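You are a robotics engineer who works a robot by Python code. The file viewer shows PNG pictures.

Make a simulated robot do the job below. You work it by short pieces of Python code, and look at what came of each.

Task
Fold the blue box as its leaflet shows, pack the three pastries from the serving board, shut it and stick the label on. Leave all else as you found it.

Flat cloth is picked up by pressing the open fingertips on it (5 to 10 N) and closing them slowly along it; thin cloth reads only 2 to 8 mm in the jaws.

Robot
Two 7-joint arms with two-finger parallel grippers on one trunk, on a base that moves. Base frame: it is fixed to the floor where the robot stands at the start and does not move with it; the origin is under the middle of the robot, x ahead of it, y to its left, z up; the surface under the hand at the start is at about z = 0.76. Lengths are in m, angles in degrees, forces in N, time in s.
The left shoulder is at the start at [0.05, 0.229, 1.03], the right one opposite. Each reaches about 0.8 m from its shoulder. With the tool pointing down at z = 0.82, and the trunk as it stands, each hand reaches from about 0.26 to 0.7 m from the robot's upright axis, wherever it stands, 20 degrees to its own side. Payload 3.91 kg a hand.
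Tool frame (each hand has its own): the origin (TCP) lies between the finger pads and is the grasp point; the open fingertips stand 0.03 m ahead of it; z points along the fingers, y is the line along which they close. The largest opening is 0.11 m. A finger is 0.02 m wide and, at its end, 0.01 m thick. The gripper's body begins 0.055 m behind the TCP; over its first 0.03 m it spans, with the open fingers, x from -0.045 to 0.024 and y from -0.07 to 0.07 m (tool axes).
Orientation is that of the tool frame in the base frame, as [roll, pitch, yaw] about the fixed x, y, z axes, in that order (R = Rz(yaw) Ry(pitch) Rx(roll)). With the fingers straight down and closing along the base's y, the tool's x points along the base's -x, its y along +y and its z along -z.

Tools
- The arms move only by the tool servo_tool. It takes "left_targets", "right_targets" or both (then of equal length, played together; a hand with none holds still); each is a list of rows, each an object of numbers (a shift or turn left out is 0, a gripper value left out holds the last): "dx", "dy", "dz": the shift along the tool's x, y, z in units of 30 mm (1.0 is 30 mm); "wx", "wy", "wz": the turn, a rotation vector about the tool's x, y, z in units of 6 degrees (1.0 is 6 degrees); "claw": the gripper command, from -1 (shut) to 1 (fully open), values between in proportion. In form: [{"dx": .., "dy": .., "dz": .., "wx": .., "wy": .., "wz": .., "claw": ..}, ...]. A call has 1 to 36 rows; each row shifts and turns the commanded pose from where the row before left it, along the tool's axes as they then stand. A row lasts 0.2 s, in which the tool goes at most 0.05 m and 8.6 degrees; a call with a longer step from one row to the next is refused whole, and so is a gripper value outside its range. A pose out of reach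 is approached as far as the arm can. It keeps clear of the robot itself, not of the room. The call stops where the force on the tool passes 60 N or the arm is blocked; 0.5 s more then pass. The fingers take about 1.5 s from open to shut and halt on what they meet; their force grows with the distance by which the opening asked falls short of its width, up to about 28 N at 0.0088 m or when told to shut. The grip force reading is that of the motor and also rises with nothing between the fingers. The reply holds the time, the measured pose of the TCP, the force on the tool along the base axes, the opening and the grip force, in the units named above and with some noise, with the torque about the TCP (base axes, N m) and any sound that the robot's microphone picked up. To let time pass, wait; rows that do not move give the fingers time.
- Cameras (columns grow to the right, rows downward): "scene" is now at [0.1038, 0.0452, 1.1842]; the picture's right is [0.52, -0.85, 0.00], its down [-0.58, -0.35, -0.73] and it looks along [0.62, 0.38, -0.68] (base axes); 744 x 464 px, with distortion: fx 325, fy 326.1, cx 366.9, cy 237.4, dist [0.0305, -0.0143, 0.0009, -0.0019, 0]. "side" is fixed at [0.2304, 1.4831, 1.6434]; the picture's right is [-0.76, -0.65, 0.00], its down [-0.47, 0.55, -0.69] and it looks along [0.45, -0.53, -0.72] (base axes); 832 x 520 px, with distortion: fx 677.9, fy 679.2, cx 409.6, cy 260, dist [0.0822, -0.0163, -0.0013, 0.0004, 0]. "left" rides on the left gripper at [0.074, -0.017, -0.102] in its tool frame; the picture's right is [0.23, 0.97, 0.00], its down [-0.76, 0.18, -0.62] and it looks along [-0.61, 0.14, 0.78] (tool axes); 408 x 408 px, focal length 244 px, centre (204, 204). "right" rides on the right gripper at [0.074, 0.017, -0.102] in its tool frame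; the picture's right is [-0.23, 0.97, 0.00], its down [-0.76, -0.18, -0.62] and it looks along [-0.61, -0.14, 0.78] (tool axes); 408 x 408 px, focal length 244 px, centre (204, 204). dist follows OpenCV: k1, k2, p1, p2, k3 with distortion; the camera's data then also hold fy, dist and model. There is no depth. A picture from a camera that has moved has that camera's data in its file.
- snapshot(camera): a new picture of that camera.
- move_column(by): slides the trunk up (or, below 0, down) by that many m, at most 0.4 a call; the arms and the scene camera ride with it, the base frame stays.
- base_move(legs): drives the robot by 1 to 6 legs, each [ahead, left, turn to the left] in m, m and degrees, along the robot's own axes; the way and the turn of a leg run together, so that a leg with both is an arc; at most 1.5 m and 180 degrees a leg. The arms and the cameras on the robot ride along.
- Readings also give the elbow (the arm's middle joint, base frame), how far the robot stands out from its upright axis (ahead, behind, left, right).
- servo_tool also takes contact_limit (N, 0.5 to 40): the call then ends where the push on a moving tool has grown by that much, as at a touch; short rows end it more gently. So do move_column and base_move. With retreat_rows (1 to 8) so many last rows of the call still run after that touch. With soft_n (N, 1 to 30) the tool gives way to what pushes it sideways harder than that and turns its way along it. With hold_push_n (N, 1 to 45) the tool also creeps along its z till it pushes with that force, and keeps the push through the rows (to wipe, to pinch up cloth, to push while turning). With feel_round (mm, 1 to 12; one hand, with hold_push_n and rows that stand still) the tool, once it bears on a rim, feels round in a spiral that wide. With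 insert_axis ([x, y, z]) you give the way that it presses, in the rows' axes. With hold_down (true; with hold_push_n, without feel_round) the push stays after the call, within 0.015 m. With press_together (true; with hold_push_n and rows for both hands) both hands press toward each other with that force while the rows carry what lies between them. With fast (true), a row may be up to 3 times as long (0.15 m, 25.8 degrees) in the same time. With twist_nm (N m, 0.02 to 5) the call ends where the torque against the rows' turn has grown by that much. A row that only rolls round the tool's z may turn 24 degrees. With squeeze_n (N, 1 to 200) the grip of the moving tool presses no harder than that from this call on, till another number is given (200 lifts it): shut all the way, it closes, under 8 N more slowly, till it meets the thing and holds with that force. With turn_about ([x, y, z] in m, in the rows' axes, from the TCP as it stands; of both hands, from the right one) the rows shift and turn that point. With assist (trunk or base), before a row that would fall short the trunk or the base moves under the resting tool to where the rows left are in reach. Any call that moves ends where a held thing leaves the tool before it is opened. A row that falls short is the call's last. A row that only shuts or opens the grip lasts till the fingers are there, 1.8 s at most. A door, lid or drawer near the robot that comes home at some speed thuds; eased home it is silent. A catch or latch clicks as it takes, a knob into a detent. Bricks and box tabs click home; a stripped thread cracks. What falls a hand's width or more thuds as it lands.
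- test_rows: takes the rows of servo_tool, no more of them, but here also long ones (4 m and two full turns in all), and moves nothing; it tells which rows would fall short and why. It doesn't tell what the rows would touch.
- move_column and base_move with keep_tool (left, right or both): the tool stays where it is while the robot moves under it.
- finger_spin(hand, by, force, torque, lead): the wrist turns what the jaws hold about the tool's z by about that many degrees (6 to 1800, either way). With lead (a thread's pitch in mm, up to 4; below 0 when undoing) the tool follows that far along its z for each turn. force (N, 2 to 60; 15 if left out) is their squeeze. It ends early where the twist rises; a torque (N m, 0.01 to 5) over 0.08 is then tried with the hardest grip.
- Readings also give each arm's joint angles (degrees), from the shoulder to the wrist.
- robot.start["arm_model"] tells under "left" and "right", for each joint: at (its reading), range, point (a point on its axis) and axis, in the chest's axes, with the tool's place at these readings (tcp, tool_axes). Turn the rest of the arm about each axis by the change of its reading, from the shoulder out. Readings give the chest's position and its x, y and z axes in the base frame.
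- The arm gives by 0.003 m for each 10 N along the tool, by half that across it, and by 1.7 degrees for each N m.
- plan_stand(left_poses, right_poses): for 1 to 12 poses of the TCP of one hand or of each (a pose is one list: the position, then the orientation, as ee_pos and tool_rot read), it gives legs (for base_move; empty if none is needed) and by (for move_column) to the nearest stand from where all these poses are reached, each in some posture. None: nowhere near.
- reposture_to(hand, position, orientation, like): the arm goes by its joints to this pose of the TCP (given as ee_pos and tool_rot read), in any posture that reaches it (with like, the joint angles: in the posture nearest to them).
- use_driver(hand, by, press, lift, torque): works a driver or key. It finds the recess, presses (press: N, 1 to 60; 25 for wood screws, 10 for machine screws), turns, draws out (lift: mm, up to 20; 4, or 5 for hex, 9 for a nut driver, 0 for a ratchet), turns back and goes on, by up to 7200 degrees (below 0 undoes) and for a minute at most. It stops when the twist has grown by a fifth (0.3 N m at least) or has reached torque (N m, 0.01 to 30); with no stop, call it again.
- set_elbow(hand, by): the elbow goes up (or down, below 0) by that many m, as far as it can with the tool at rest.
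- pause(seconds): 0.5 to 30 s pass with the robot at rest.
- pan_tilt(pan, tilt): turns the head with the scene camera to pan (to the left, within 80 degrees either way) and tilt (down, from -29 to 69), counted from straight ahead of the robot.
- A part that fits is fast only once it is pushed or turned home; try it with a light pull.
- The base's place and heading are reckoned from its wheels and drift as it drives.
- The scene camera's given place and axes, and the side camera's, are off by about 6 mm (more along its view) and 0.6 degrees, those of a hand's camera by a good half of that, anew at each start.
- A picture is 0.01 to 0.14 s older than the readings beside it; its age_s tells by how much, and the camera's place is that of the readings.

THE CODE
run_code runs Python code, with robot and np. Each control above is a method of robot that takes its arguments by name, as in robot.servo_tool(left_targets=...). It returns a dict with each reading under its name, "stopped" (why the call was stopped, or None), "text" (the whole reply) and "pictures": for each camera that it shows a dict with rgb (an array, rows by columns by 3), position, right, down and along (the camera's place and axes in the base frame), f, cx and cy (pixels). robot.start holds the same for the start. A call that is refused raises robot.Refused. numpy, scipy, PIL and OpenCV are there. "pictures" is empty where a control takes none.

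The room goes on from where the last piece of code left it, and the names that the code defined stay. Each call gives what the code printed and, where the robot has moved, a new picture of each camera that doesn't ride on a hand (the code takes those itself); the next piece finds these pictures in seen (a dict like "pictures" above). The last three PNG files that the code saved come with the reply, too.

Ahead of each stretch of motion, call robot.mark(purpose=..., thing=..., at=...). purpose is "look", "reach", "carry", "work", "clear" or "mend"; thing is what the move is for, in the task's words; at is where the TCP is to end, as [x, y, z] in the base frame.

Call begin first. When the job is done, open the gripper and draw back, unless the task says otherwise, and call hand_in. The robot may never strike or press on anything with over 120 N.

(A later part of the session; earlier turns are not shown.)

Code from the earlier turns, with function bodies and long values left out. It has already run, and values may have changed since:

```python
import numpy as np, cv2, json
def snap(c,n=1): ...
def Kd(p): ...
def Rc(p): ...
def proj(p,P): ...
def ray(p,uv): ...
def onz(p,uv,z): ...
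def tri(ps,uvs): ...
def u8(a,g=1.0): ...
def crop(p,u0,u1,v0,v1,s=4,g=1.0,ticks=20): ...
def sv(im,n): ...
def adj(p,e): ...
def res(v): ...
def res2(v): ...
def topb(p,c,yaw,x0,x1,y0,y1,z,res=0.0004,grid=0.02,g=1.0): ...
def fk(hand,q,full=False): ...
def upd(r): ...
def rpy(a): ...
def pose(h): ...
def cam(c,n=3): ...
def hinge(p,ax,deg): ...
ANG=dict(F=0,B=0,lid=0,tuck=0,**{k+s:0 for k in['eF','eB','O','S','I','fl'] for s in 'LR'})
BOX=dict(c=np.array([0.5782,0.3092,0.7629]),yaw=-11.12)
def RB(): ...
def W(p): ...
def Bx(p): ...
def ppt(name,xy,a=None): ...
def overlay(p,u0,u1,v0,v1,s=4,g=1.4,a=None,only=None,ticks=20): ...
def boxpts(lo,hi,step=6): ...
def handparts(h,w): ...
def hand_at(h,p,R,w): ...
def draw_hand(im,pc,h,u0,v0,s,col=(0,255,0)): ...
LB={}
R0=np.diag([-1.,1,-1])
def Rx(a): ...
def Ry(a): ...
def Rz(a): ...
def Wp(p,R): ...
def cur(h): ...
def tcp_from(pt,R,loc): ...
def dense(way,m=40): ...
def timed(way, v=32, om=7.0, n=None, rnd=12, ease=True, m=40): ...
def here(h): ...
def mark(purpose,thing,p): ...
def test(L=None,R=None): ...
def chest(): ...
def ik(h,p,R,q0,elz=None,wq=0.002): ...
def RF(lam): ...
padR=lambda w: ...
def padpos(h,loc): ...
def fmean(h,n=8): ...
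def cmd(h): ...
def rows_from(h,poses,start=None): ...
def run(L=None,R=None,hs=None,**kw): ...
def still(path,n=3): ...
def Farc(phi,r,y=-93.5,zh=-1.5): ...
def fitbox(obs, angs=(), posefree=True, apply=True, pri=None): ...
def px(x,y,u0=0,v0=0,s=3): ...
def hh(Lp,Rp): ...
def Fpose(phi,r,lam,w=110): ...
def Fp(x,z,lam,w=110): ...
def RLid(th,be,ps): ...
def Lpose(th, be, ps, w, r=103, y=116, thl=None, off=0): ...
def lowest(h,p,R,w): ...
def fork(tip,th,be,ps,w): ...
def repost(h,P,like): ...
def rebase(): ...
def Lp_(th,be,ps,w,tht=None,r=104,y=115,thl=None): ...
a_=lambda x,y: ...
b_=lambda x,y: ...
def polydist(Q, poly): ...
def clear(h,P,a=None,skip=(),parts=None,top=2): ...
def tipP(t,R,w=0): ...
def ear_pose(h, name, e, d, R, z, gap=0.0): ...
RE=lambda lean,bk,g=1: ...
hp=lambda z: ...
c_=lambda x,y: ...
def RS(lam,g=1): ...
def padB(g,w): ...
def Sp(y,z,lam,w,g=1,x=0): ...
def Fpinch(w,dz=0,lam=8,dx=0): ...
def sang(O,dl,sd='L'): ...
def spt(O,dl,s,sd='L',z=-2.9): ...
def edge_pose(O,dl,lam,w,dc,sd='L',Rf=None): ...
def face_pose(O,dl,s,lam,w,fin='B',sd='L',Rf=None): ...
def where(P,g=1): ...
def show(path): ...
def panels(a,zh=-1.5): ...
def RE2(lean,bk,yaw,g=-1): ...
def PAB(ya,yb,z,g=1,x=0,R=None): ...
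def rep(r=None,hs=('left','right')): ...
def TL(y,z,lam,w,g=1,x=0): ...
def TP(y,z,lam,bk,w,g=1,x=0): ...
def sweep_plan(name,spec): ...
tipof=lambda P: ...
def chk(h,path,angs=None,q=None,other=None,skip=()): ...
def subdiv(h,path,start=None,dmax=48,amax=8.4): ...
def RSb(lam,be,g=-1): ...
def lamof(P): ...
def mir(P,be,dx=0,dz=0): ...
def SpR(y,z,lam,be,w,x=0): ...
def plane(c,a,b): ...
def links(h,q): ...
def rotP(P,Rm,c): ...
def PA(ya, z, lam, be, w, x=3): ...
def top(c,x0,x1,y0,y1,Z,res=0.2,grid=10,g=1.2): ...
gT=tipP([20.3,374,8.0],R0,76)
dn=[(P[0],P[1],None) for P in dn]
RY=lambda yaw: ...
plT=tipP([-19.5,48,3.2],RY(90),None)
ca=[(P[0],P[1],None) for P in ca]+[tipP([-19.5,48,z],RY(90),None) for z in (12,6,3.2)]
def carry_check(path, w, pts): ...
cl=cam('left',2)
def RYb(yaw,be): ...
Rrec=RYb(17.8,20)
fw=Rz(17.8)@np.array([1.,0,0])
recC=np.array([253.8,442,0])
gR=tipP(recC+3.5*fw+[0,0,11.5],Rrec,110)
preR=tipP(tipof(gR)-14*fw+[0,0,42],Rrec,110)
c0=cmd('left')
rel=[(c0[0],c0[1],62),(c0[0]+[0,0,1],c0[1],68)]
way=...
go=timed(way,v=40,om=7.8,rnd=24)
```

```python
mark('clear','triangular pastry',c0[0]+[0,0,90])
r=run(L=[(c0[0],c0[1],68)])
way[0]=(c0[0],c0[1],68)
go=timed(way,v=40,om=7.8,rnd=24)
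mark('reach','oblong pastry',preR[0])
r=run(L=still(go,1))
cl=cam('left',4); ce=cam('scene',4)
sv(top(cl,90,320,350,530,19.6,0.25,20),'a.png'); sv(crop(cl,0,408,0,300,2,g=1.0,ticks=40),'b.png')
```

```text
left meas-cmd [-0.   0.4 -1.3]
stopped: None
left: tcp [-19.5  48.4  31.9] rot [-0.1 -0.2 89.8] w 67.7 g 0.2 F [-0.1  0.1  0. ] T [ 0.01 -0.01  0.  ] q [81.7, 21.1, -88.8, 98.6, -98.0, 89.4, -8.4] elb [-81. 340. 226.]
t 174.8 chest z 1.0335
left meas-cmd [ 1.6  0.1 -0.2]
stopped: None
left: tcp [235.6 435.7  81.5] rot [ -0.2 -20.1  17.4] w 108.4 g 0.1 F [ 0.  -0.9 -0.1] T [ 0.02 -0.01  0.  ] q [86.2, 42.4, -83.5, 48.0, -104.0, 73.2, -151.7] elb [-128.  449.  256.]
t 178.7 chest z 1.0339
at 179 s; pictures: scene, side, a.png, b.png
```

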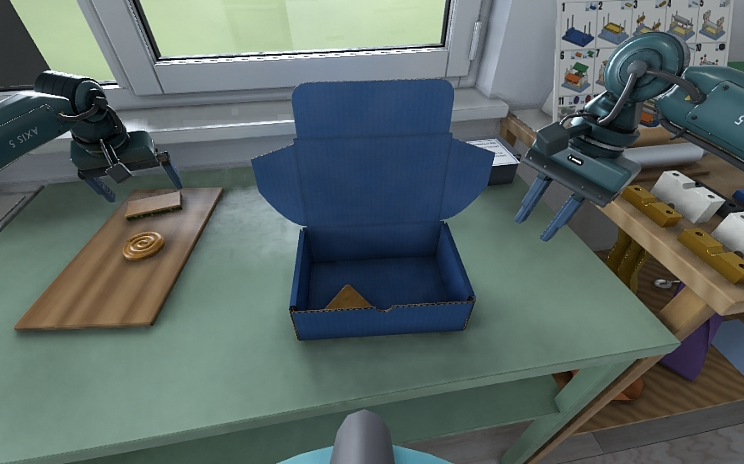

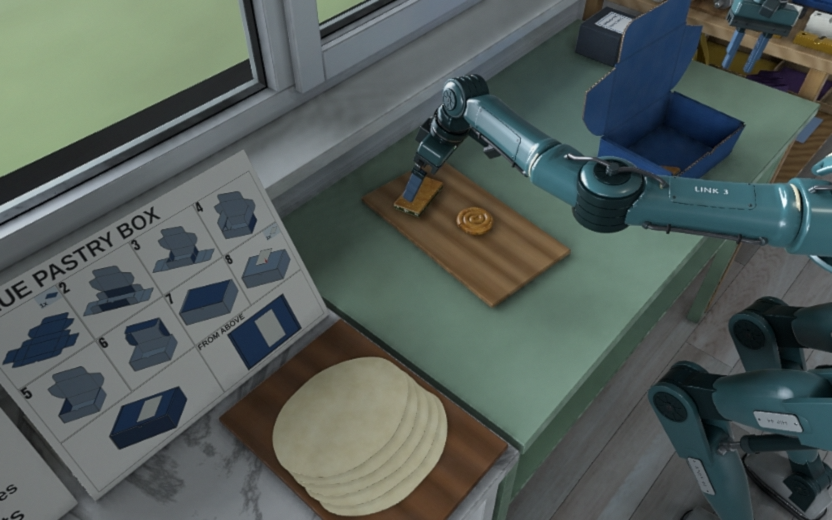

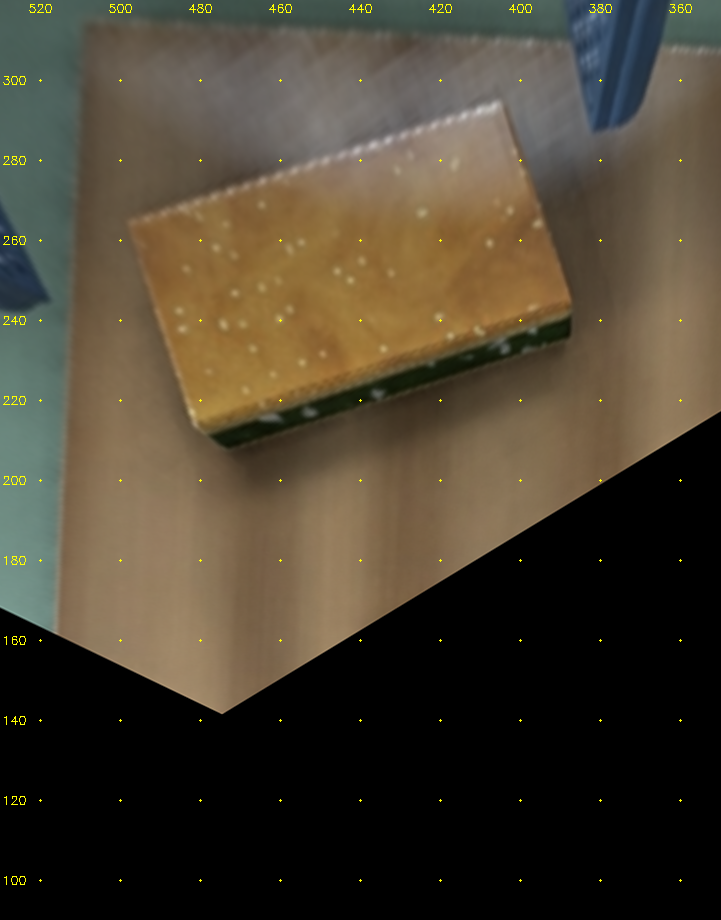

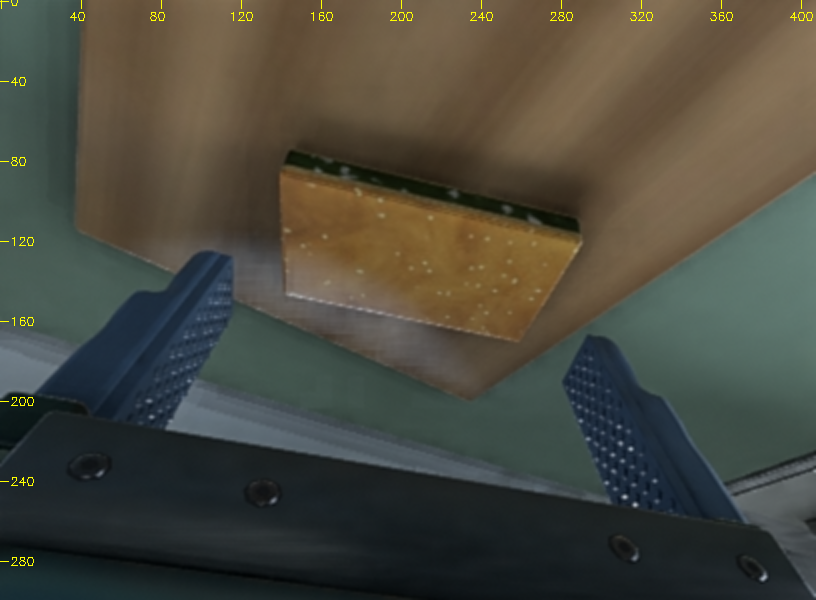

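```python
recC=np.array([255,443,0])
gR=tipP(recC+2.5*fw+[-0.5,0.3,12],Rrec,110)
dn=timed([(cmd('left')[0],Rrec,110),gR],v=20); dn=[(P[0],P[1],None) for P in dn]
mark('reach','oblong pastry',gR[0])
r=run(L=dn+[(gR[0],Rrec,0)],squeeze_n=5)
print(np.round(tipof(here('left')),1))
cl=cam('left',2); sv(crop(cl,0,408,0,300,2,g=1.0,ticks=40),'a.png')
```

```text
left meas-cmd [ 0.6 -1.6 -1. ]
stopped: None
left: tcp [247.7 439.4  39.2] rot [ -0.2 -20.2  17.8] w 99.8 g 5.6 F [-0.1  0.7  0. ] T [-0.01 -0.02 -0.04] q [82.3, 37.6, -83.3, 38.2, -103.2, 67.8, -156.1] elb [-114.  426.  236.]
t 181.2 chest z 1.0339
[257.6 442.4  11. ]
at 181 s; pictures: scene, side, a.png
```

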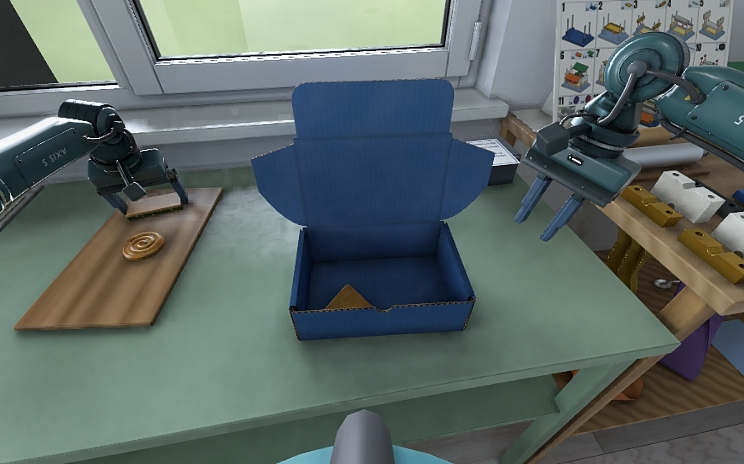

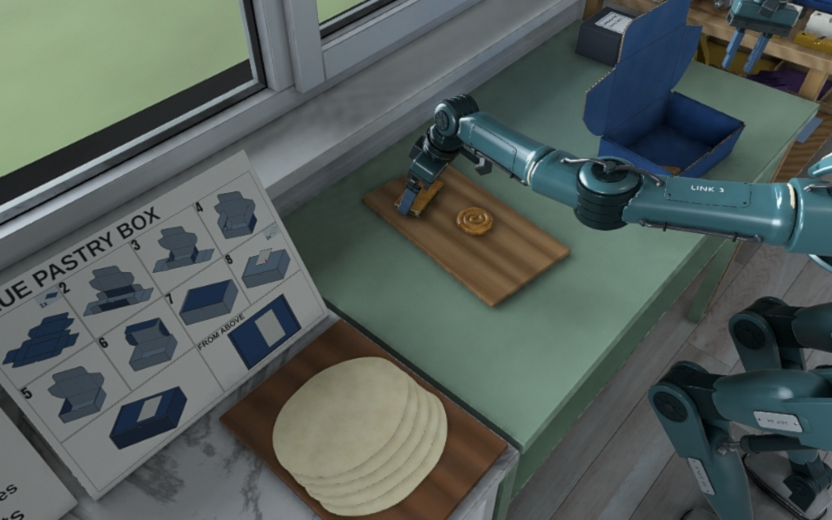

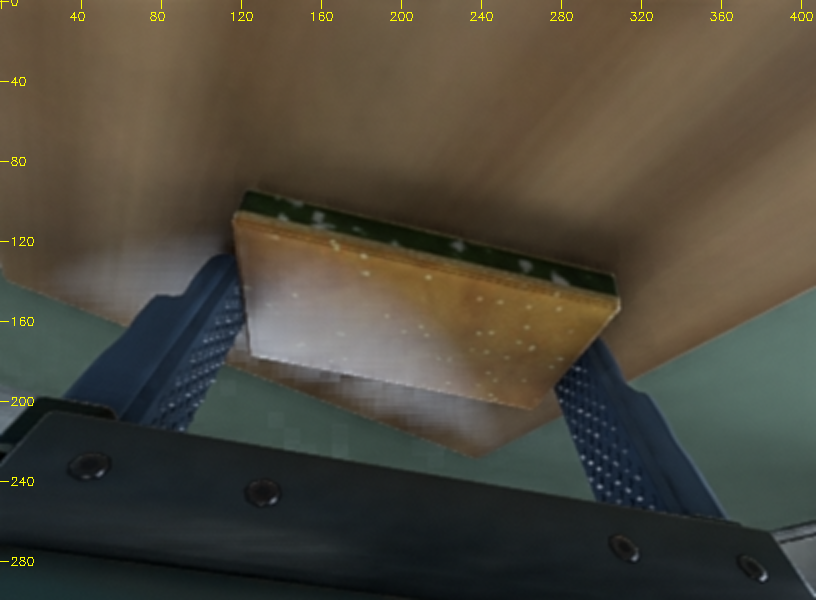

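```python
Rp0=RYb(0,20)
c0=cmd('left')
way=[(c0[0],c0[1],0),tipP(tipof(gR)+[-12,-4,42],Rrec,0),tipP([130,360,105],RYb(11,20),0),tipP([32,262,116],RYb(3,20),0),tipP([30,120,118],Rp0,0),tipP([33,35,114],Rp0,0),tipP([44.5,35,45],Rp0,0),tipP([45,35,24],Rp0,0)]
ca=timed(way,v=36,om=7.5,rnd=22)
ca=[(P[0],P[1],None) for P in ca]+[tipP([45,35,z],Rp0,None) for z in (14,8,5.3)]
pts=(boxpts([-29.5,-50,-5],[24.5,50,9],8))@Rp0+np.array([0,0,30.])
carry_check(ca,100,pts)
print(clear('left',(ca[-1][0],Rp0,110),top=4,skip=['base']))
```

```text
0 [253. 443.  27.] pastry 272 [(193.6, 'flL', 'cam')]
1 [241. 437.  51.] pastry 253 [(186.0, 'flL', 'cam')]
2 [217. 421.  66.] pastry 223 [(172.1, 'flL', 'cam')]
3 [190. 402.  78.] pastry 192 [(158.6, 'flL', 'body')]
4 [163. 383.  90.] pastry 163 [(136.6, 'flL', 'mtm')]
5 [136. 364. 102.] pastry 137 [(114.8, 'flL', 'mtm')]
6 [111. 341. 107.] pastry 113 [(96.0, 'flL', 'mtm')]
7 [ 86. 316. 110.] pastry 93 [(76.8, 'flL', 'mtm')]
8 [ 61. 291. 113.] pastry 71 [(60.7, 'flL', 'fm')]
9 [ 39. 266. 115.] pastry 55 [(92.1, 'SL', 'fm')]
10 [ 32. 234. 116.] pastry 42 [(64.3, 'SL', 'fm')]
11 [ 31. 199. 117.] pastry 34 [(40.9, 'SL', 'fm')]
12 [ 31. 164. 117.] pastry 29 [(37.1, 'SL', 'fm')]
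13 [ 30. 129. 118.] pastry 30 [(50.5, 'SL', 'fm')]
14 [ 31.  94. 117.] pastry 29 [(43.5, 'SL', 'fp')]
15 [ 32.  59. 115.] pastry 28 [(34.8, 'SL', 'fp')]
16 [ 35.  37. 102.] pastry 24 [(26.4, 'SL', 'fp')]
17 [41. 35. 69.] pastry 16 [(16.1, 'IL', 'fp')]
18 [44. 35. 40.] pastry 10 [(13.1, 'IL', 'fp')]
19 [45. 35. 24.] pastry 8 [(13.1, 'IL', 'fp')]
20 [45. 35. 14.] pastry 7 [(10.7, 'base', 'fm')]
21 [45. 35.  8.] pastry 6 [(4.7, 'base', 'fm')]
22 [45. 35.  5.] pastry 6 [(2.0, 'base', 'fm')]
[(6.1, 'IL', 'mtp'), (7.5, 'SL', 'mtp'), (8.1, 'IL', 'fp'), (9.5, 'SL', 'fp')]
at 181 s; pictures: none, as the robot has not moved
```

```python
mark('carry','oblong pastry',ca[-1][0])
r=run(L=still(ca,2))
print(np.round(tipof(here('left')),1))
cl=cam('left',2); sv(crop(cl,0,408,0,300,2,g=1.3,ticks=40),'a.png')
```

```text
left meas-cmd [ 0.4 -0.5  0. ]
stopped: None
left: tcp [35.1 34.5 33.5] rot [ -0.  -20.1  -0. ] w 99.8 g 5.8 F [ 0.  -0.1 -0.5] T [-0.01 -0.   -0.01] q [85.6, 18.9, -94.5, 99.0, -115.3, 83.4, -93.2] elb [-79. 329. 237.]
t 186.3 chest z 1.0279
[45.4 34.5  5.3]
at 186 s; pictures: scene, side, a.png
```

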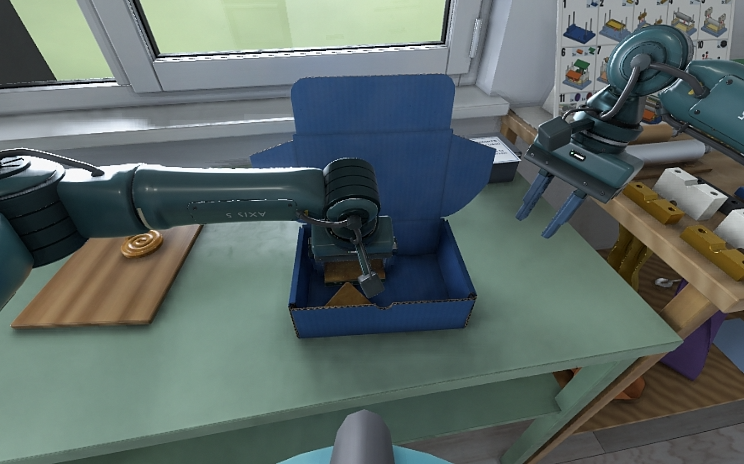

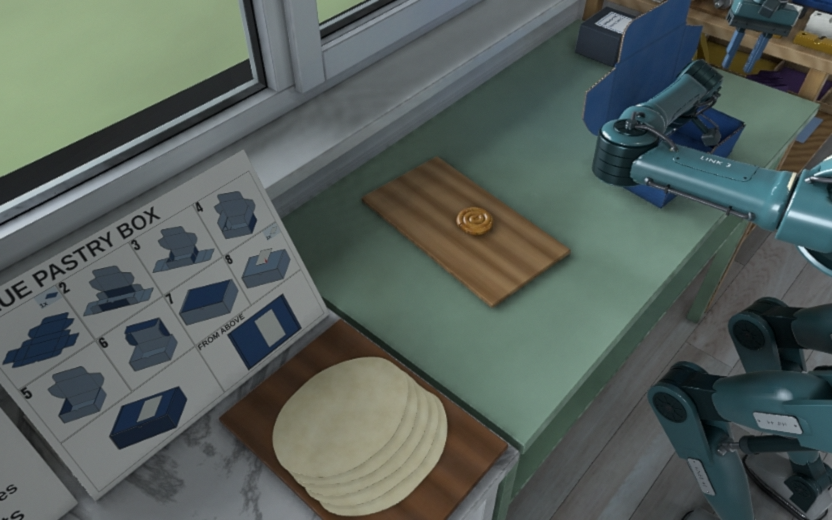

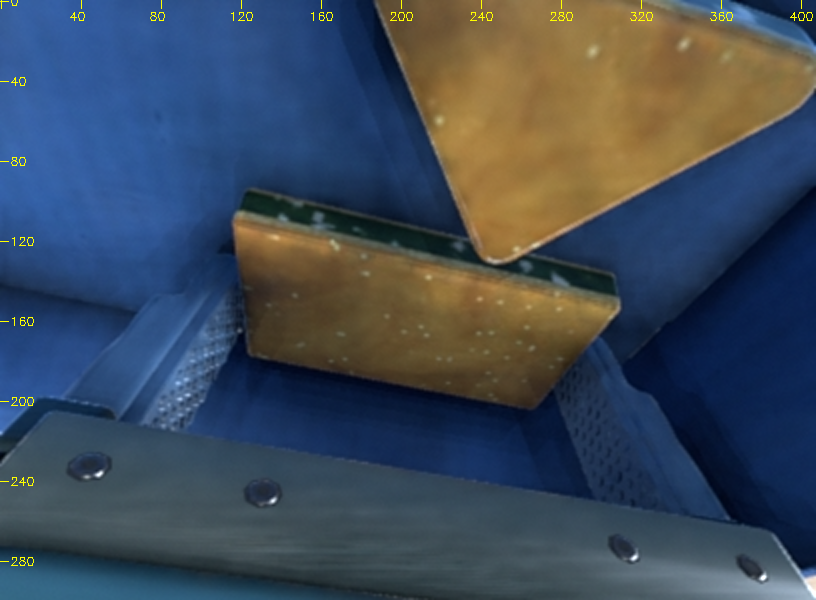

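```python
c0=cmd('left')
mark('clear','oblong pastry',c0[0]+[-10,0,95])
r=run(L=[(c0[0],c0[1],110)])
preS=tipP([124,410,58],R0,92)
way=[(c0[0],c0[1],110),tipP([43,35,40],Rp0,110),tipP([30,37,106],Rp0,104),tipP([22,150,114],RYb(0,14),96),tipP([30,275,110],RYb(0,7),92),tipP([112,398,84],R0,92),preS]
go=timed(way,v=40,om=7.8,rnd=22)
print([clear('left',P,top=1)[0][0] for P in go])
mark('reach','swirl pastry',preS[0])
r=run(L=still(go,1))
cl=cam('left',4); ce=cam('scene',4); cs=cam('side',4)
sv(top(cl,60,200,340,480,14,0.2,10),'a.png'); sv(crop(cl,0,408,0,300,2,g=1.0,ticks=40),'b.png'); sv(top(cs,60,200,340,480,14,0.2,10),'c.png')
```

```text
left meas-cmd [ 0.4 -0.5  0.1]
stopped: None
left: tcp [35.1 34.5 33.6] rot [ -0.  -20.1  -0. ] w 110.1 g 0.1 F [ 0.2  0.2 -0. ] T [ 0.   -0.01  0.01] q [85.6, 18.9, -94.5, 99.0, -115.3, 83.4, -93.2] elb [-79. 329. 237.]
t 186.9 chest z 1.0279
[8.1, 8.3, 16.6, 27.6, 43.1, 40.2, 34.0, 50.8, 84.0, 116.6, 99.3, 114.7, 145.3, 166.0, 173.2]
left meas-cmd [0.4 0.  0.7]
stopped: None
left: tcp [124.4 410.   88.7] rot [-0.3  0.  -0.4] w 91.9 g 0.0 F [-0.5 -0.9  0.6] T [ 0.   -0.01  0.01] q [88.7, 53.4, -85.2, 69.0, -91.8, 93.2, -160.6] elb [-161.  492.  261.]
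t 190.3 chest z 1.0274
at 190 s; pictures: scene, side, a.png, b.png, c.png
```

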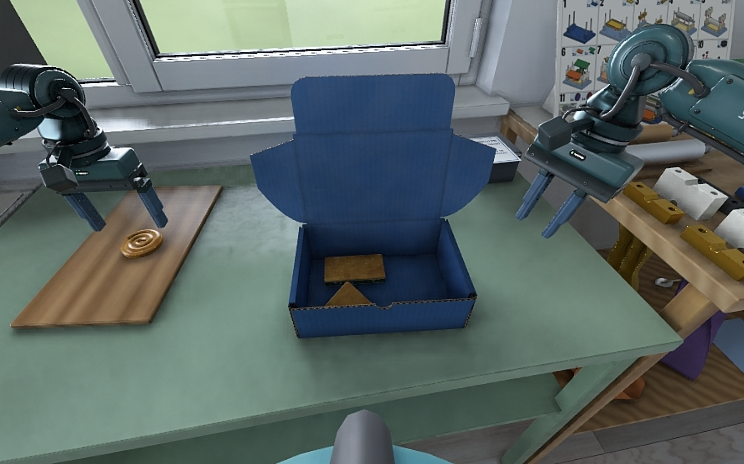

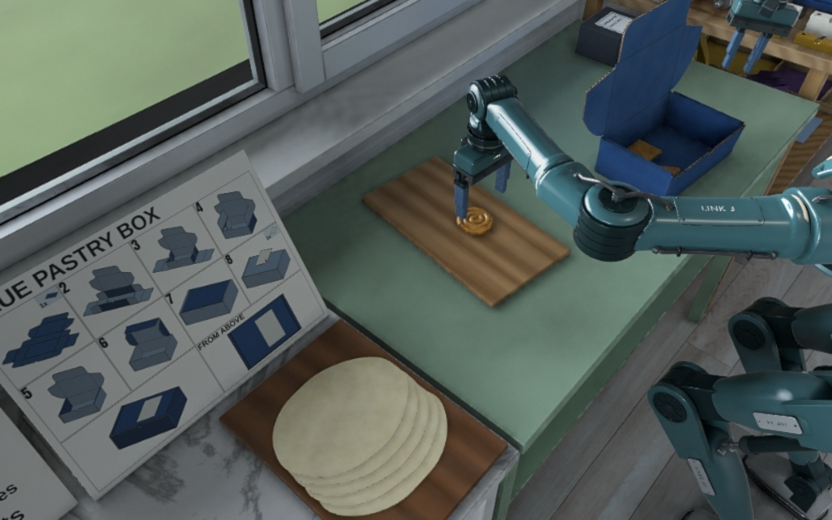

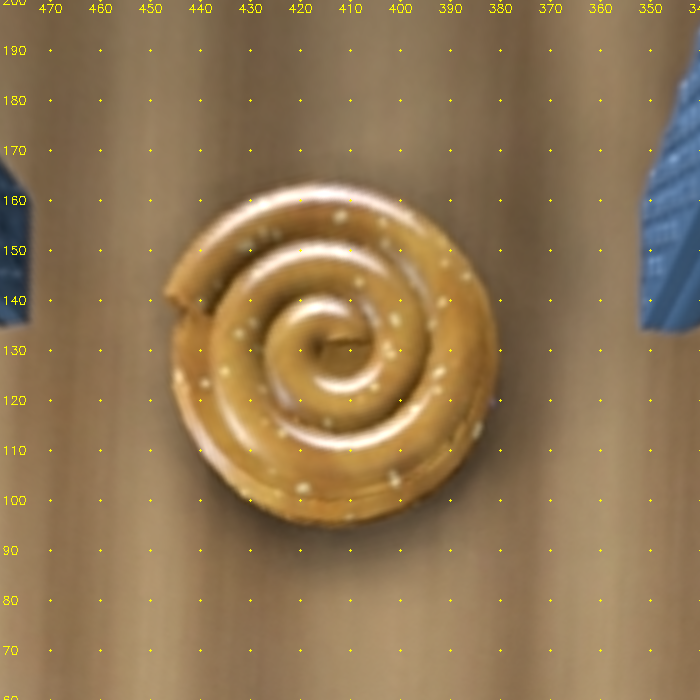

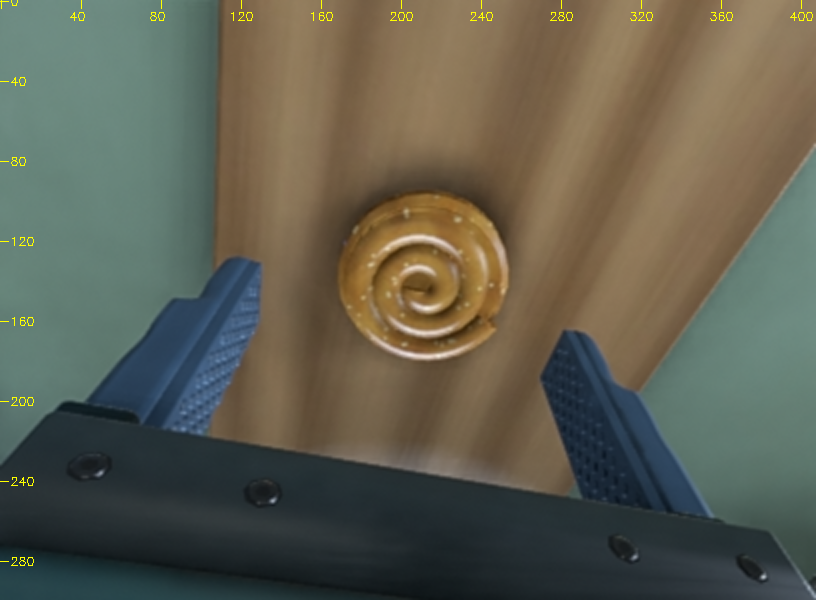

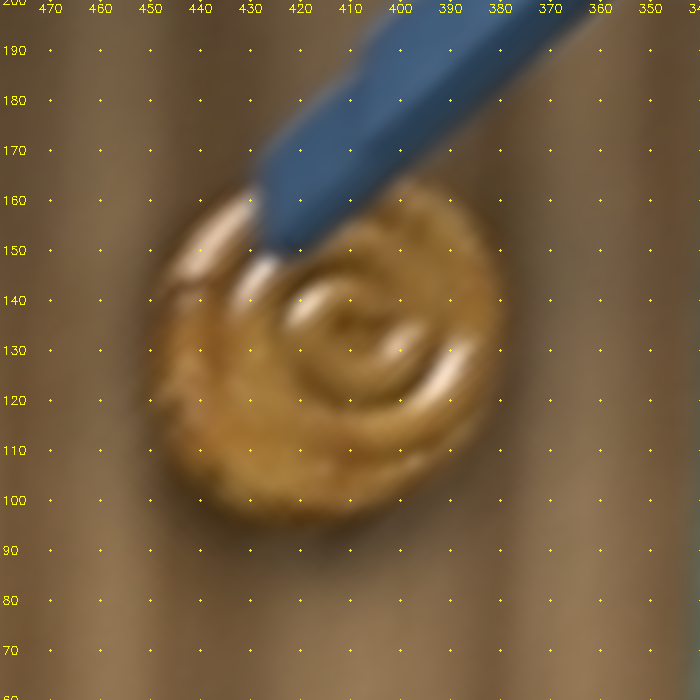

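```python
gS=tipP([128.3,414,8.6],R0,92)
dn=timed([(cmd('left')[0],R0,92),gS],v=22); dn=[(P[0],P[1],w) for P,w in zip(dn,[None,86]+[None]*9)]
mark('reach','swirl pastry',gS[0])
r=run(L=dn+[(gS[0],R0,0)],squeeze_n=4)
print(np.round(tipof(here('left')),1))
cl=cam('left',2); sv(crop(cl,0,408,0,300,2,g=1.0,ticks=40),'a.png')
```

```text
left meas-cmd [ 0.3 -0.9  1.6]
stopped: None
left: tcp [128.6 413.1  40.2] rot [ 0.  -0.1 -0.3] w 67.6 g 2.0 F [-0.6  0.4 -0.3] T [-0.01 -0.05 -0.01] q [83.7, 52.5, -86.1, 66.6, -93.1, 87.5, -162.0] elb [-163.  489.  242.]
t 196.4 chest z 1.0274
[128.7 413.1  10.2]
at 196 s; pictures: scene, side, a.png
```

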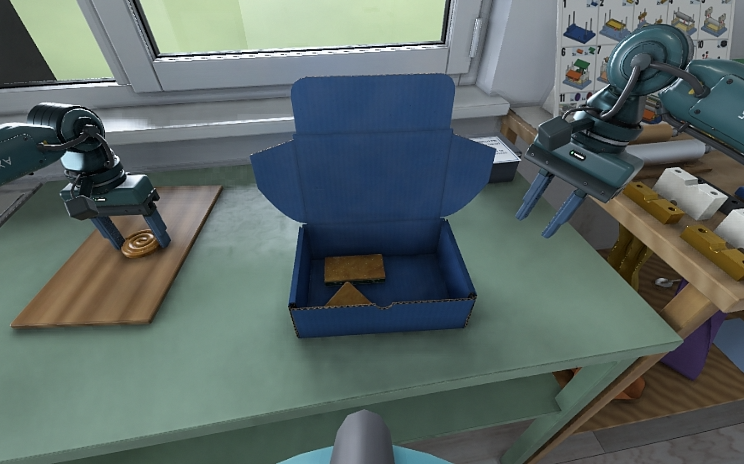

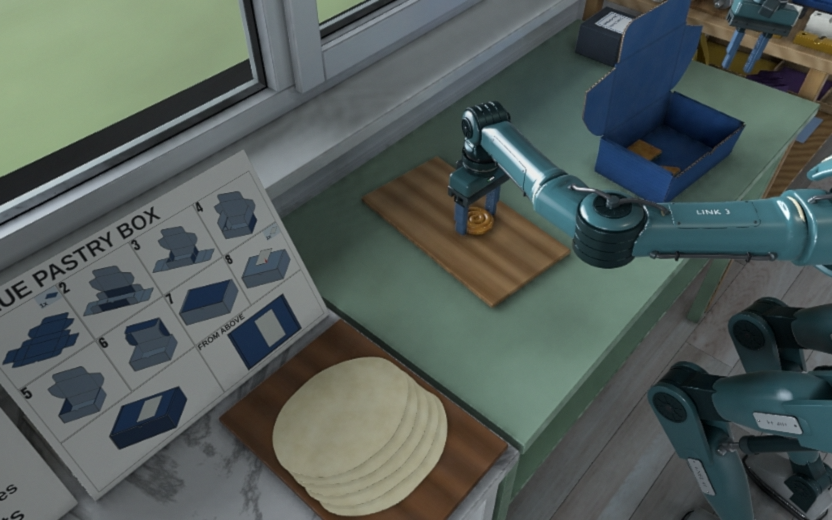

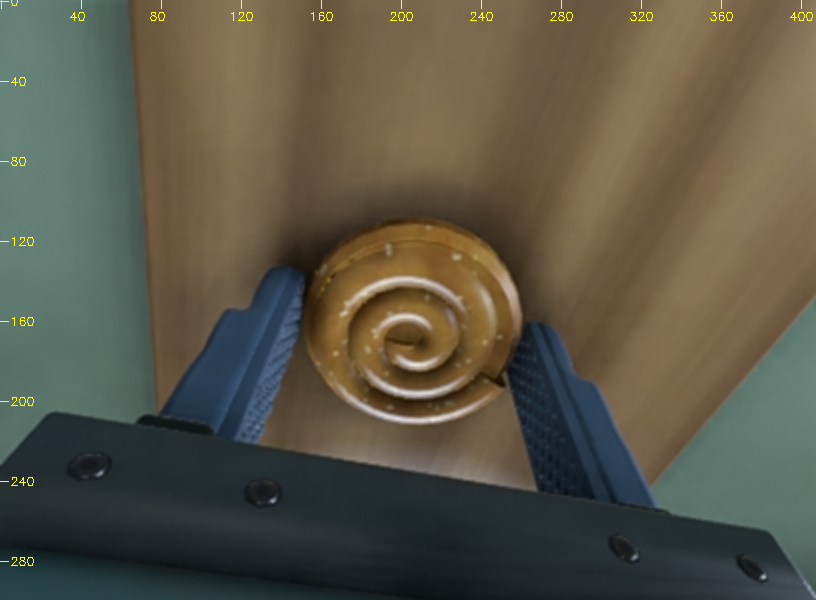

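```python
print(r['text'][:700])
c0=cmd('left')
r=run(L=[(c0[0],c0[1],None)]*2,squeeze_n=5)
```

```text
clock: 196.4
left_ee_pos: [0.733, 0.6982, 0.8026]
left_tool_rot: [180.0, 0.1, 173.1]
left_ft_force: [-0.5, 0.5, -0.3]
left_torque: [-0.02, -0.05, -0.01]
left_width: 0.0676
left_grasp_force: 2.0
left_joint angles: [83.7, 52.5, -86.1, 66.6, -93.1, 87.5, -162.0]
left_elbow: [0.4518, 0.8075, 1.0049]
right_ee_pos: [0.5417, 0.0677, 0.9012]
right_tool_rot: [173.1, -9.8, 118.9]
right_ft_force: [-0.1, -1.3, 0.0]
right_torque: [-0.04, -0.01, -0.01]
right_width: 0.0323
right_grasp_force: 0.1
right_joint angles: [82.9, 52.7, -69.4, 95.5, -83.4, 97.7, -85.3]
right_elbow: [0.2762, -0.1041, 1.01]
left joints allow a turn about the tool's z of: [10.0, -330.0]
trunk travel left (down, up): [-0.25, 0.253]
rob
left meas-cmd [ 0.3 -0.9  1.6]
stopped: None
left: tcp [128.6 413.1  40.2] rot [ 0.  -0.1 -0.3] w 67.2 g 4.7 F [0.3 0.1 0.1] T [0.01 0.02 0.  ] q [83.7, 52.5, -86.1, 66.6, -93.1, 87.5, -162.0] elb [-163.  489.  242.]
t 196.9 chest z 1.0274
at 197 s; pictures: scene, side
```

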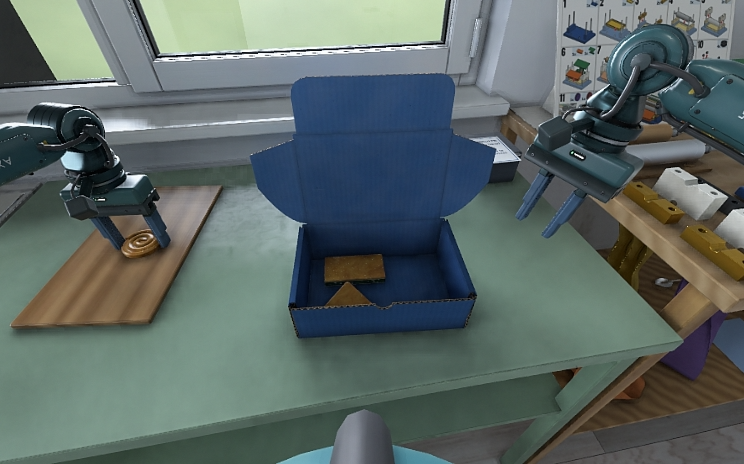

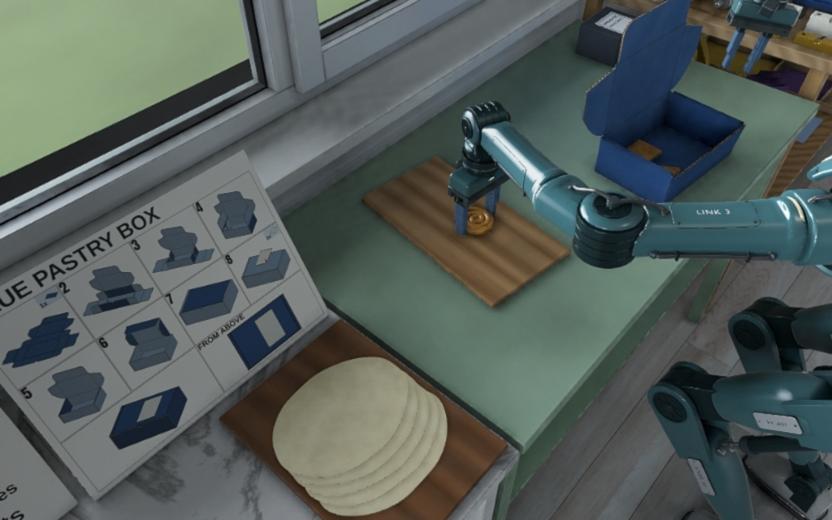

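```python
c0=cmd('left')
way=[(c0[0],c0[1],0),tipP([120,408,55],R0,0),tipP([20,280,112],R0,0),tipP([0,130,116],R0,0),tipP([-6,-51,110],R0,0),tipP([-6,-51,24],R0,0)]
ca=timed(way,v=36,om=7.5,rnd=26)
ca=[(P[0],P[1],None) for P in ca]+[tipP([-6,-51,z],R0,None) for z in (13,7,4)]
carry_check(ca[3::2],68,boxpts([-34,-34,15],[34,34,35],8))
print(hh((ca[-1][0],R0,80),here('right')),hh((ca[-8][0],R0,80),here('right')))
mark('carry','swirl pastry',ca[-1][0])
r=run(L=still(ca,2))
print(np.round(tipof(here('left')),1))
cl=cam('left',2); sv(crop(cl,0,408,0,300,2,g=1.3,ticks=40),'a.png')
```

```text
0 [ 82. 359.  77.] pastry 157 [(127.0, 'flL', 'body')]
1 [ 42. 308.  99.] pastry 104 [(88.5, 'flL', 'body')]
2 [ 16. 249. 113.] pastry 64 [(92.7, 'SL', 'fm')]
3 [  7. 181. 115.] pastry 43 [(41.6, 'SL', 'fm')]
4 [ -0. 113. 115.] pastry 33 [(47.2, 'SL', 'fp')]
5 [ -3.  45. 113.] pastry 46 [(43.4, 'SL', 'fp')]
6 [ -5. -24. 111.] pastry 54 [(56.2, 'SR', 'fm')]
7 [ -6. -51.  69.] pastry 26 [(16.1, 'IR', 'fm')]
8 [ -6. -51.  24.] pastry 27 [(13.1, 'IR', 'fm')]
9 [ -6. -51.   7.] pastry 27 [(7.1, 'base', 'fm')]
(np.float64(72.3), 'wrist', 'cam') (np.float64(87.1), 'body', 'cam')
left meas-cmd [-0.4 -0.  -0.1]
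stopped: None
left: tcp [ -6.4 -51.   33.9] rot [ 0.  -0.1 -0.3] w 67.2 g 4.9 F [ 0.   0.2 -0.5] T [0.01 0.   0.01] q [85.3, 2.6, -92.1, 79.0, -94.2, 86.9, -99.5] elb [-74. 240. 240.]
t 202.0 chest z 1.0309
[ -6.4 -51.    3.9]
at 202 s; pictures: scene, side, a.png
```

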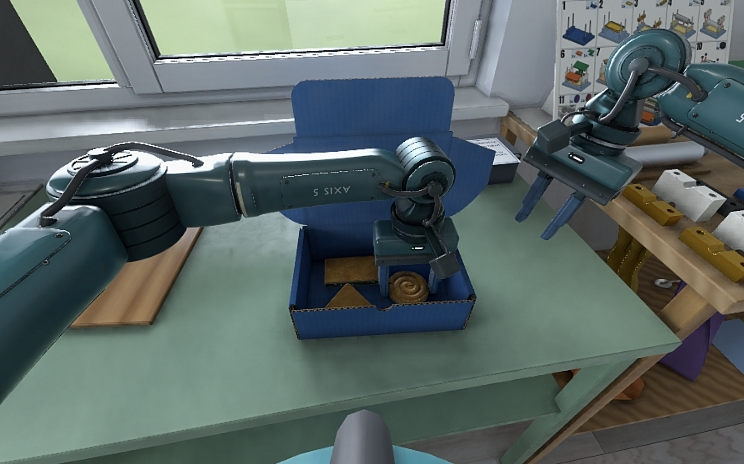

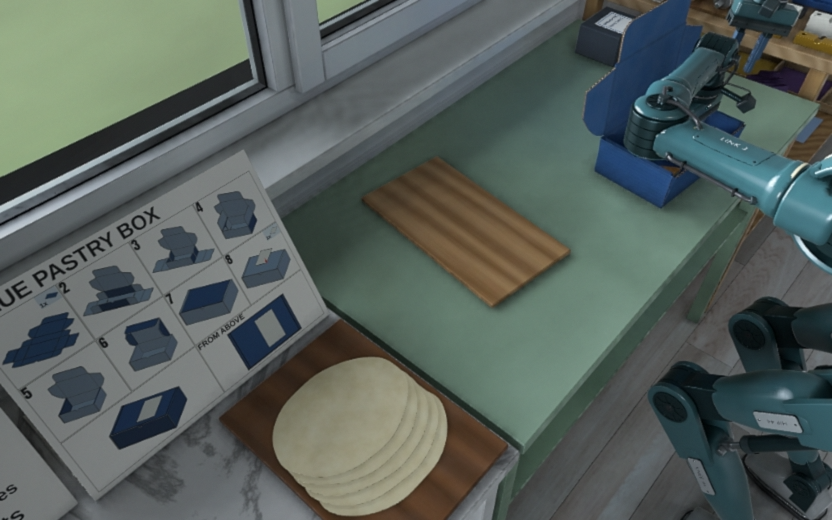

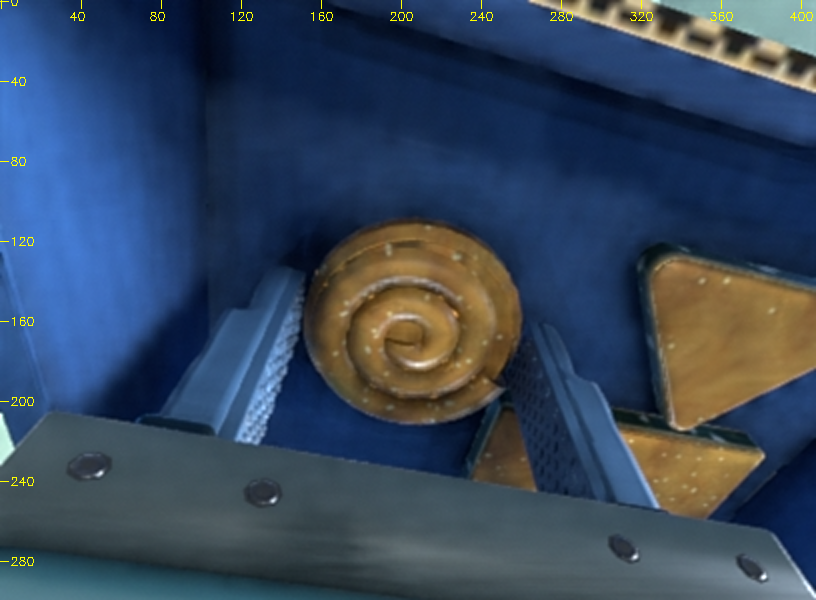

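```python
def lidfr(B,th):
    b=np.radians(B); t=np.radians(th)
    return np.array([77+77*np.cos(b),0,-1.5+77*np.sin(b)]),np.array([np.cos(t),0,np.sin(t)]),np.array([-np.sin(t),0,np.cos(t)])
EY=np.array([0,1.,0])
def FP(g,f,B,th,w,h=99,d=44,tau=10,back=0,off=0):
    H,u,n=lidfr(B,th); fr=np.radians(f); t=np.radians(tau)
    e=g*EY*np.cos(fr)+n*np.sin(fr); m=-g*EY*np.sin(fr)+n*np.cos(fr)
    z=-(u*np.cos(t)+e*np.sin(t)); x=-e*np.cos(t)+u*np.sin(t); R=np.c_[x,np.cross(z,x),z]
    return tipP(H+h*u+g*110*EY+d*e-back*z+off*m,R,w)
def TKP(g,T,B,th,w,t=42,y=90,psi=0,off=0,camup=1):
    H,u,n=lidfr(B,th); Tr=np.radians(T); ps=np.radians(psi)
    e=u*np.cos(Tr)+n*np.sin(Tr); m=-u*np.sin(Tr)+n*np.cos(Tr)
    z=-(g*EY*np.cos(ps)+e*np.sin(ps)); x=camup*(-e*np.cos(ps)+g*EY*np.sin(ps)); R=np.c_[x,np.cross(z,x),z]
    return tipP(H+150*u+t*e+g*y*EY+off*m,R,w)
def lidA(B,th,fL,fR,T=0): return dict(ANG,B=B,lid=th-B,flL=fL,flR=fR,tuck=T)
for dz in (0,130):
  print('--- trunk',dz)
  for h,g,q in (('left',1,[95,30,-75,90,-80,110,-30]),('right',-1,[90,45,-65,85,-75,105,-45])):
    for f,B,th in ((0,85.5,85.5),(48,88,88),(96,90,90),(96,90,110),(96,90,130),(96,90,145)):
        P=FP(g,f,B,th,3); q,e,el=ik(h,P[0]-[0,0,dz],P[1],q)
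        print(h,f,th,np.round(tipof(P)),np.round(q),e,el+[0,0,dz],clear(h,P,lidA(B,th,f,f),skip=[('flL','f'),('flR','f')],top=2) if dz==0 else '')
```

```text
--- trunk 0
left 0 85.5 [ 91. 154. 174.] [ 94.  30. -73.  74. -82. 104. -38.] 0.0 [-95. 391. 293.] [(17.7, 'tuck', 'cam'), (34.2, 'lid', 'fm')]
left 48 88 [ 50. 139. 176.] [ 95.  35. -74.  95. -86. 100.  23.] 0.0 [-107.  415.  296.] [(27.9, 'tuck', 'cam'), (33.1, 'lid', 'fp')]
left 96 90 [ 33. 105. 174.] [ 98.  28. -77.  98. -91. 103.  80.] 0.0 [-92. 377. 311.] [(27.7, 'tuck', 'body'), (31.4, 'lid', 'fp')]
left 96 110 [  2. 105. 154.] [  96.   32.  -80.  122. -109.  101.   97.] 0.0 [-99. 398. 299.] [(27.7, 'tuck', 'body'), (31.4, 'lid', 'fp')]
left 96 130 [-20. 105. 123.] [  92.   30.  -92.  138. -137.  106.  113.] 0.0 [-92. 386. 277.] [(27.7, 'tuck', 'body'), (31.4, 'lid', 'fp')]
left 96 145 [-29. 105.  96.] [  88.   24. -109.  141. -162.  115.  123.] 0.0 [-83. 356. 254.] [(9.5, 'SL', 'fm'), (11.1, 'IL', 'fm')]
right 0 85.5 [  91. -154.  174.] [ 94.  27. -72.  65. -84. 107. -53.] 0.0 [-141. -331.  294.] [(17.7, 'tuck', 'cam'), (34.2, 'lid', 'fm')]
right 48 88 [  50. -139.  176.] [ 93.  36. -72.  89. -87. 101.   9.] 0.0 [-165. -369.  290.] [(27.9, 'tuck', 'cam'), (33.1, 'lid', 'fm')]
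right 96 90 [  33. -105.  174.] [ 95.  31. -74.  97. -93. 104.  67.] 0.0 [-151. -347.  299.] [(27.7, 'tuck', 'body'), (31.4, 'lid', 'fm')]
right 96 110 [   2. -105.  154.] [  91.   40.  -75.  123. -111.   97.   81.] 0.0 [-178. -386.  277.] [(27.7, 'tuck', 'body'), (31.4, 'lid', 'fm')]
right 96 130 [ -20. -105.  123.] [  83.   44.  -84.  141. -142.   96.   94.] 0.0 [-193. -401.  242.] [(27.7, 'tuck', 'body'), (31.4, 'lid', 'fm')]
right 96 145 [ -29. -105.   96.] [ 128.    8. -147.  144. -156.   83.  159.] 7.2 [-166. -235.  447.] [(9.5, 'SR', 'fp'), (11.1, 'IR', 'fp')]
--- trunk 130
left 0 85.5 [ 91. 154. 174.] [ 82.  33. -78.  79. -88.  91. -40.] 0.0 [-103.  405.  363.] 
left 48 88 [ 50. 139. 176.] [ 79.  38. -77. 100. -99.  89.  23.] 0.0 [-115.  426.  355.] 
left 96 90 [ 33. 105. 174.] [  78.   29.  -77.  102. -108.   98.   80.] 0.0 [-96. 384. 346.] 
left 96 110 [  2. 105. 154.] [  74.   32.  -84.  123. -133.   97.   96.] 0.0 [-109.  401.  323.] 
left 96 130 [-20. 105. 123.] [  72.   30. -104.  131. -164.  101.  114.] 0.0 [-107.  388.  308.] 
left 96 145 [-29. 105.  96.] [  90.    6. -140.  127. -164.  106.  153.] 0.0 [-71. 268. 384.] 
right 0 85.5 [  91. -154.  174.] [ 81.  30. -76.  70. -90.  94. -54.] 0.0 [-150. -344.  361.] 
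right 48 88 [  50. -139.  176.] [ 78.  38. -74.  94. -99.  90.   8.] 0.0 [-177. -379.  350.] 
right 96 90 [  33. -105.  174.] [  76.   32.  -74.  101. -109.   97.   67.] 0.0 [-160. -353.  339.] 
right 96 110 [   2. -105.  154.] [  69.   40.  -78.  124. -134.   91.   81.] 0.0 [-195. -387.  312.] 
right 96 130 [ -20. -105.  123.] [  88.   38. -120.  134. -164.   83.  116.] 0.0 [-173. -380.  377.] 
right 96 145 [ -29. -105.   96.] [  99.    8. -147.  130. -164.   96.  154.] 21.0 [-110. -240.  429.]
at 202 s; pictures: none, as the robot has not moved
```

```python
print({k:np.round(Bx(v)) if np.ndim(v)==1 and len(v)==3 else v for k,v in LB.items()})
hd=Rz(-10.7-BOX['yaw'])@np.array([1.,0,0])
for dx,dz in ((80,0),(130,0),(80,-60)):
  print('--- back',dx,'trunk',dz)
  o=hd*dx-np.array([0,0,dz])
  for h,g,q in (('left',1,[95,30,-75,90,-80,110,-30]),('right',-1,[90,45,-65,85,-75,105,-45])):
    for f,B,th in ((0,85.5,85.5),(96,90,90),(96,90,120),(96,90,135),(96,90,145)):
        P=FP(g,f,B,th,3); q,e,el=ik(h,P[0]+o,P[1],q)
        print(h,f,th,np.round(q),e,np.round(el-o))
```

```text
{'nl': array([ 252., -252.,   72.]), 'nr': array([ 258., -329.,   74.]), 'fl': array([ 366., -242.,   75.]), 'dtn': array([ 283., -228.,   75.]), 'dtf': array([ 388., -220.,   72.]), 'dbn': array([ 284., -230.,    1.]), 'dbr': array([ 293., -346.,    1.])}
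--- back 80 trunk 0
left 0 85.5 [ 98.  15. -77.  40. -85. 104. -58.] 0.0 [-156.  315.  314.]
left 96 90 [ 96.  20. -76.  76. -98. 103.  65.] 0.0 [-160.  344.  304.]
left 96 120 [  89.   31.  -81.  116. -128.   97.   90.] 0.0 [-175.  398.  266.]
left 96 135 [  84.   31.  -90.  126. -150.   98.  101.] 0.0 [-177.  401.  242.]
left 96 145 [  87.   29. -104.  128. -164.  100.  112.] 0.0 [-173.  391.  249.]
right 0 85.5 [101.   1. -86.   8. -82. 105. -84.] 2.1 [-190. -186.  330.]
right 96 90 [ 103.  -12.  -77.    2. -102.  110.   16.] 67.9 [-198. -118.  339.]
right 96 120 [ 100.  -16.  -71.    2. -117.  104.   23.] 175.7 [-201.  -95.  323.]
right 96 135 [  95.  -23.  -80.    2. -122.   99.   37.] 221.2 [-208.  -62.  294.]
right 96 145 [ 107.   35. -126.  131. -164.   78.  122.] 0.0 [-253. -363.  335.]
--- back 130 trunk 0
left 0 85.5 [101.  -0. -91.   8. -77.  99. -75.] 17.0 [-209.  237.  329.]
left 96 90 [ 103.  -14. -106.    2.  -75.  103.   26.] 40.6 [-229.  166.  330.]
left 96 120 [ 100.  -22. -131.    2.  -66.   98.   38.] 141.6 [-242.  129.  302.]
left 96 135 [ 105.   27. -111.  116. -140.   80.  111.] 0.0 [-226.  386.  334.]
left 96 145 [ 100.   25. -117.  119. -157.   86.  120.] 0.0 [-219.  376.  312.]
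right 0 85.5 [101.   1. -93.   8. -76.  96. -85.] 35.3 [-240. -184.  328.]
right 96 90 [103. -11. -88.   2. -91. 101.  15.] 35.3 [-246. -120.  335.]
right 96 120 [  99.  -14.  -77.    2. -110.   96.   20.] 143.7 [-247. -102.  320.]
right 96 135 [  95.  -19.  -83.    2. -116.   90.   32.] 190.1 [-251.  -78.  296.]
right 96 145 [  99.   38. -116.  121. -164.   72.  111.] 0.0 [-304. -371.  301.]
--- back 80 trunk -60
left 0 85.5 [105.   9. -78.  27. -85. 110. -63.] 0.0 [-162.  283.  292.]
left 96 90 [104.  18. -78.  70. -92. 106.  62.] 0.0 [-166.  333.  287.]
left 96 120 [  99.   30.  -80.  113. -118.   98.   89.] 0.0 [-177.  396.  253.]
left 96 135 [  95.   31.  -88.  126. -139.   99.  100.] 0.0 [-177.  401.  233.]
left 96 145 [  92.   30.  -96.  130. -155.  102.  107.] 0.0 [-174.  396.  216.]
right 0 85.5 [106.   1. -81.   8. -86. 108. -83.] 12.2 [-198. -186.  300.]
right 96 90 [ 109.  -12.  -74.    2. -103.  113.   16.] 56.5 [-208. -119.  312.]
right 96 120 [ 107.  -16.  -68.    2. -117.  108.   21.] 166.5 [-209.  -99.  301.]
right 96 135 [ 103.  -20.  -74.    2. -121.  104.   30.] 215.1 [-211.  -75.  280.]
right 96 145 [ 100.  -23.  -90.    2. -113.  100.   39.] 242.4 [-212.  -60.  256.]
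at 202 s; pictures: none, as the robot has not moved
```

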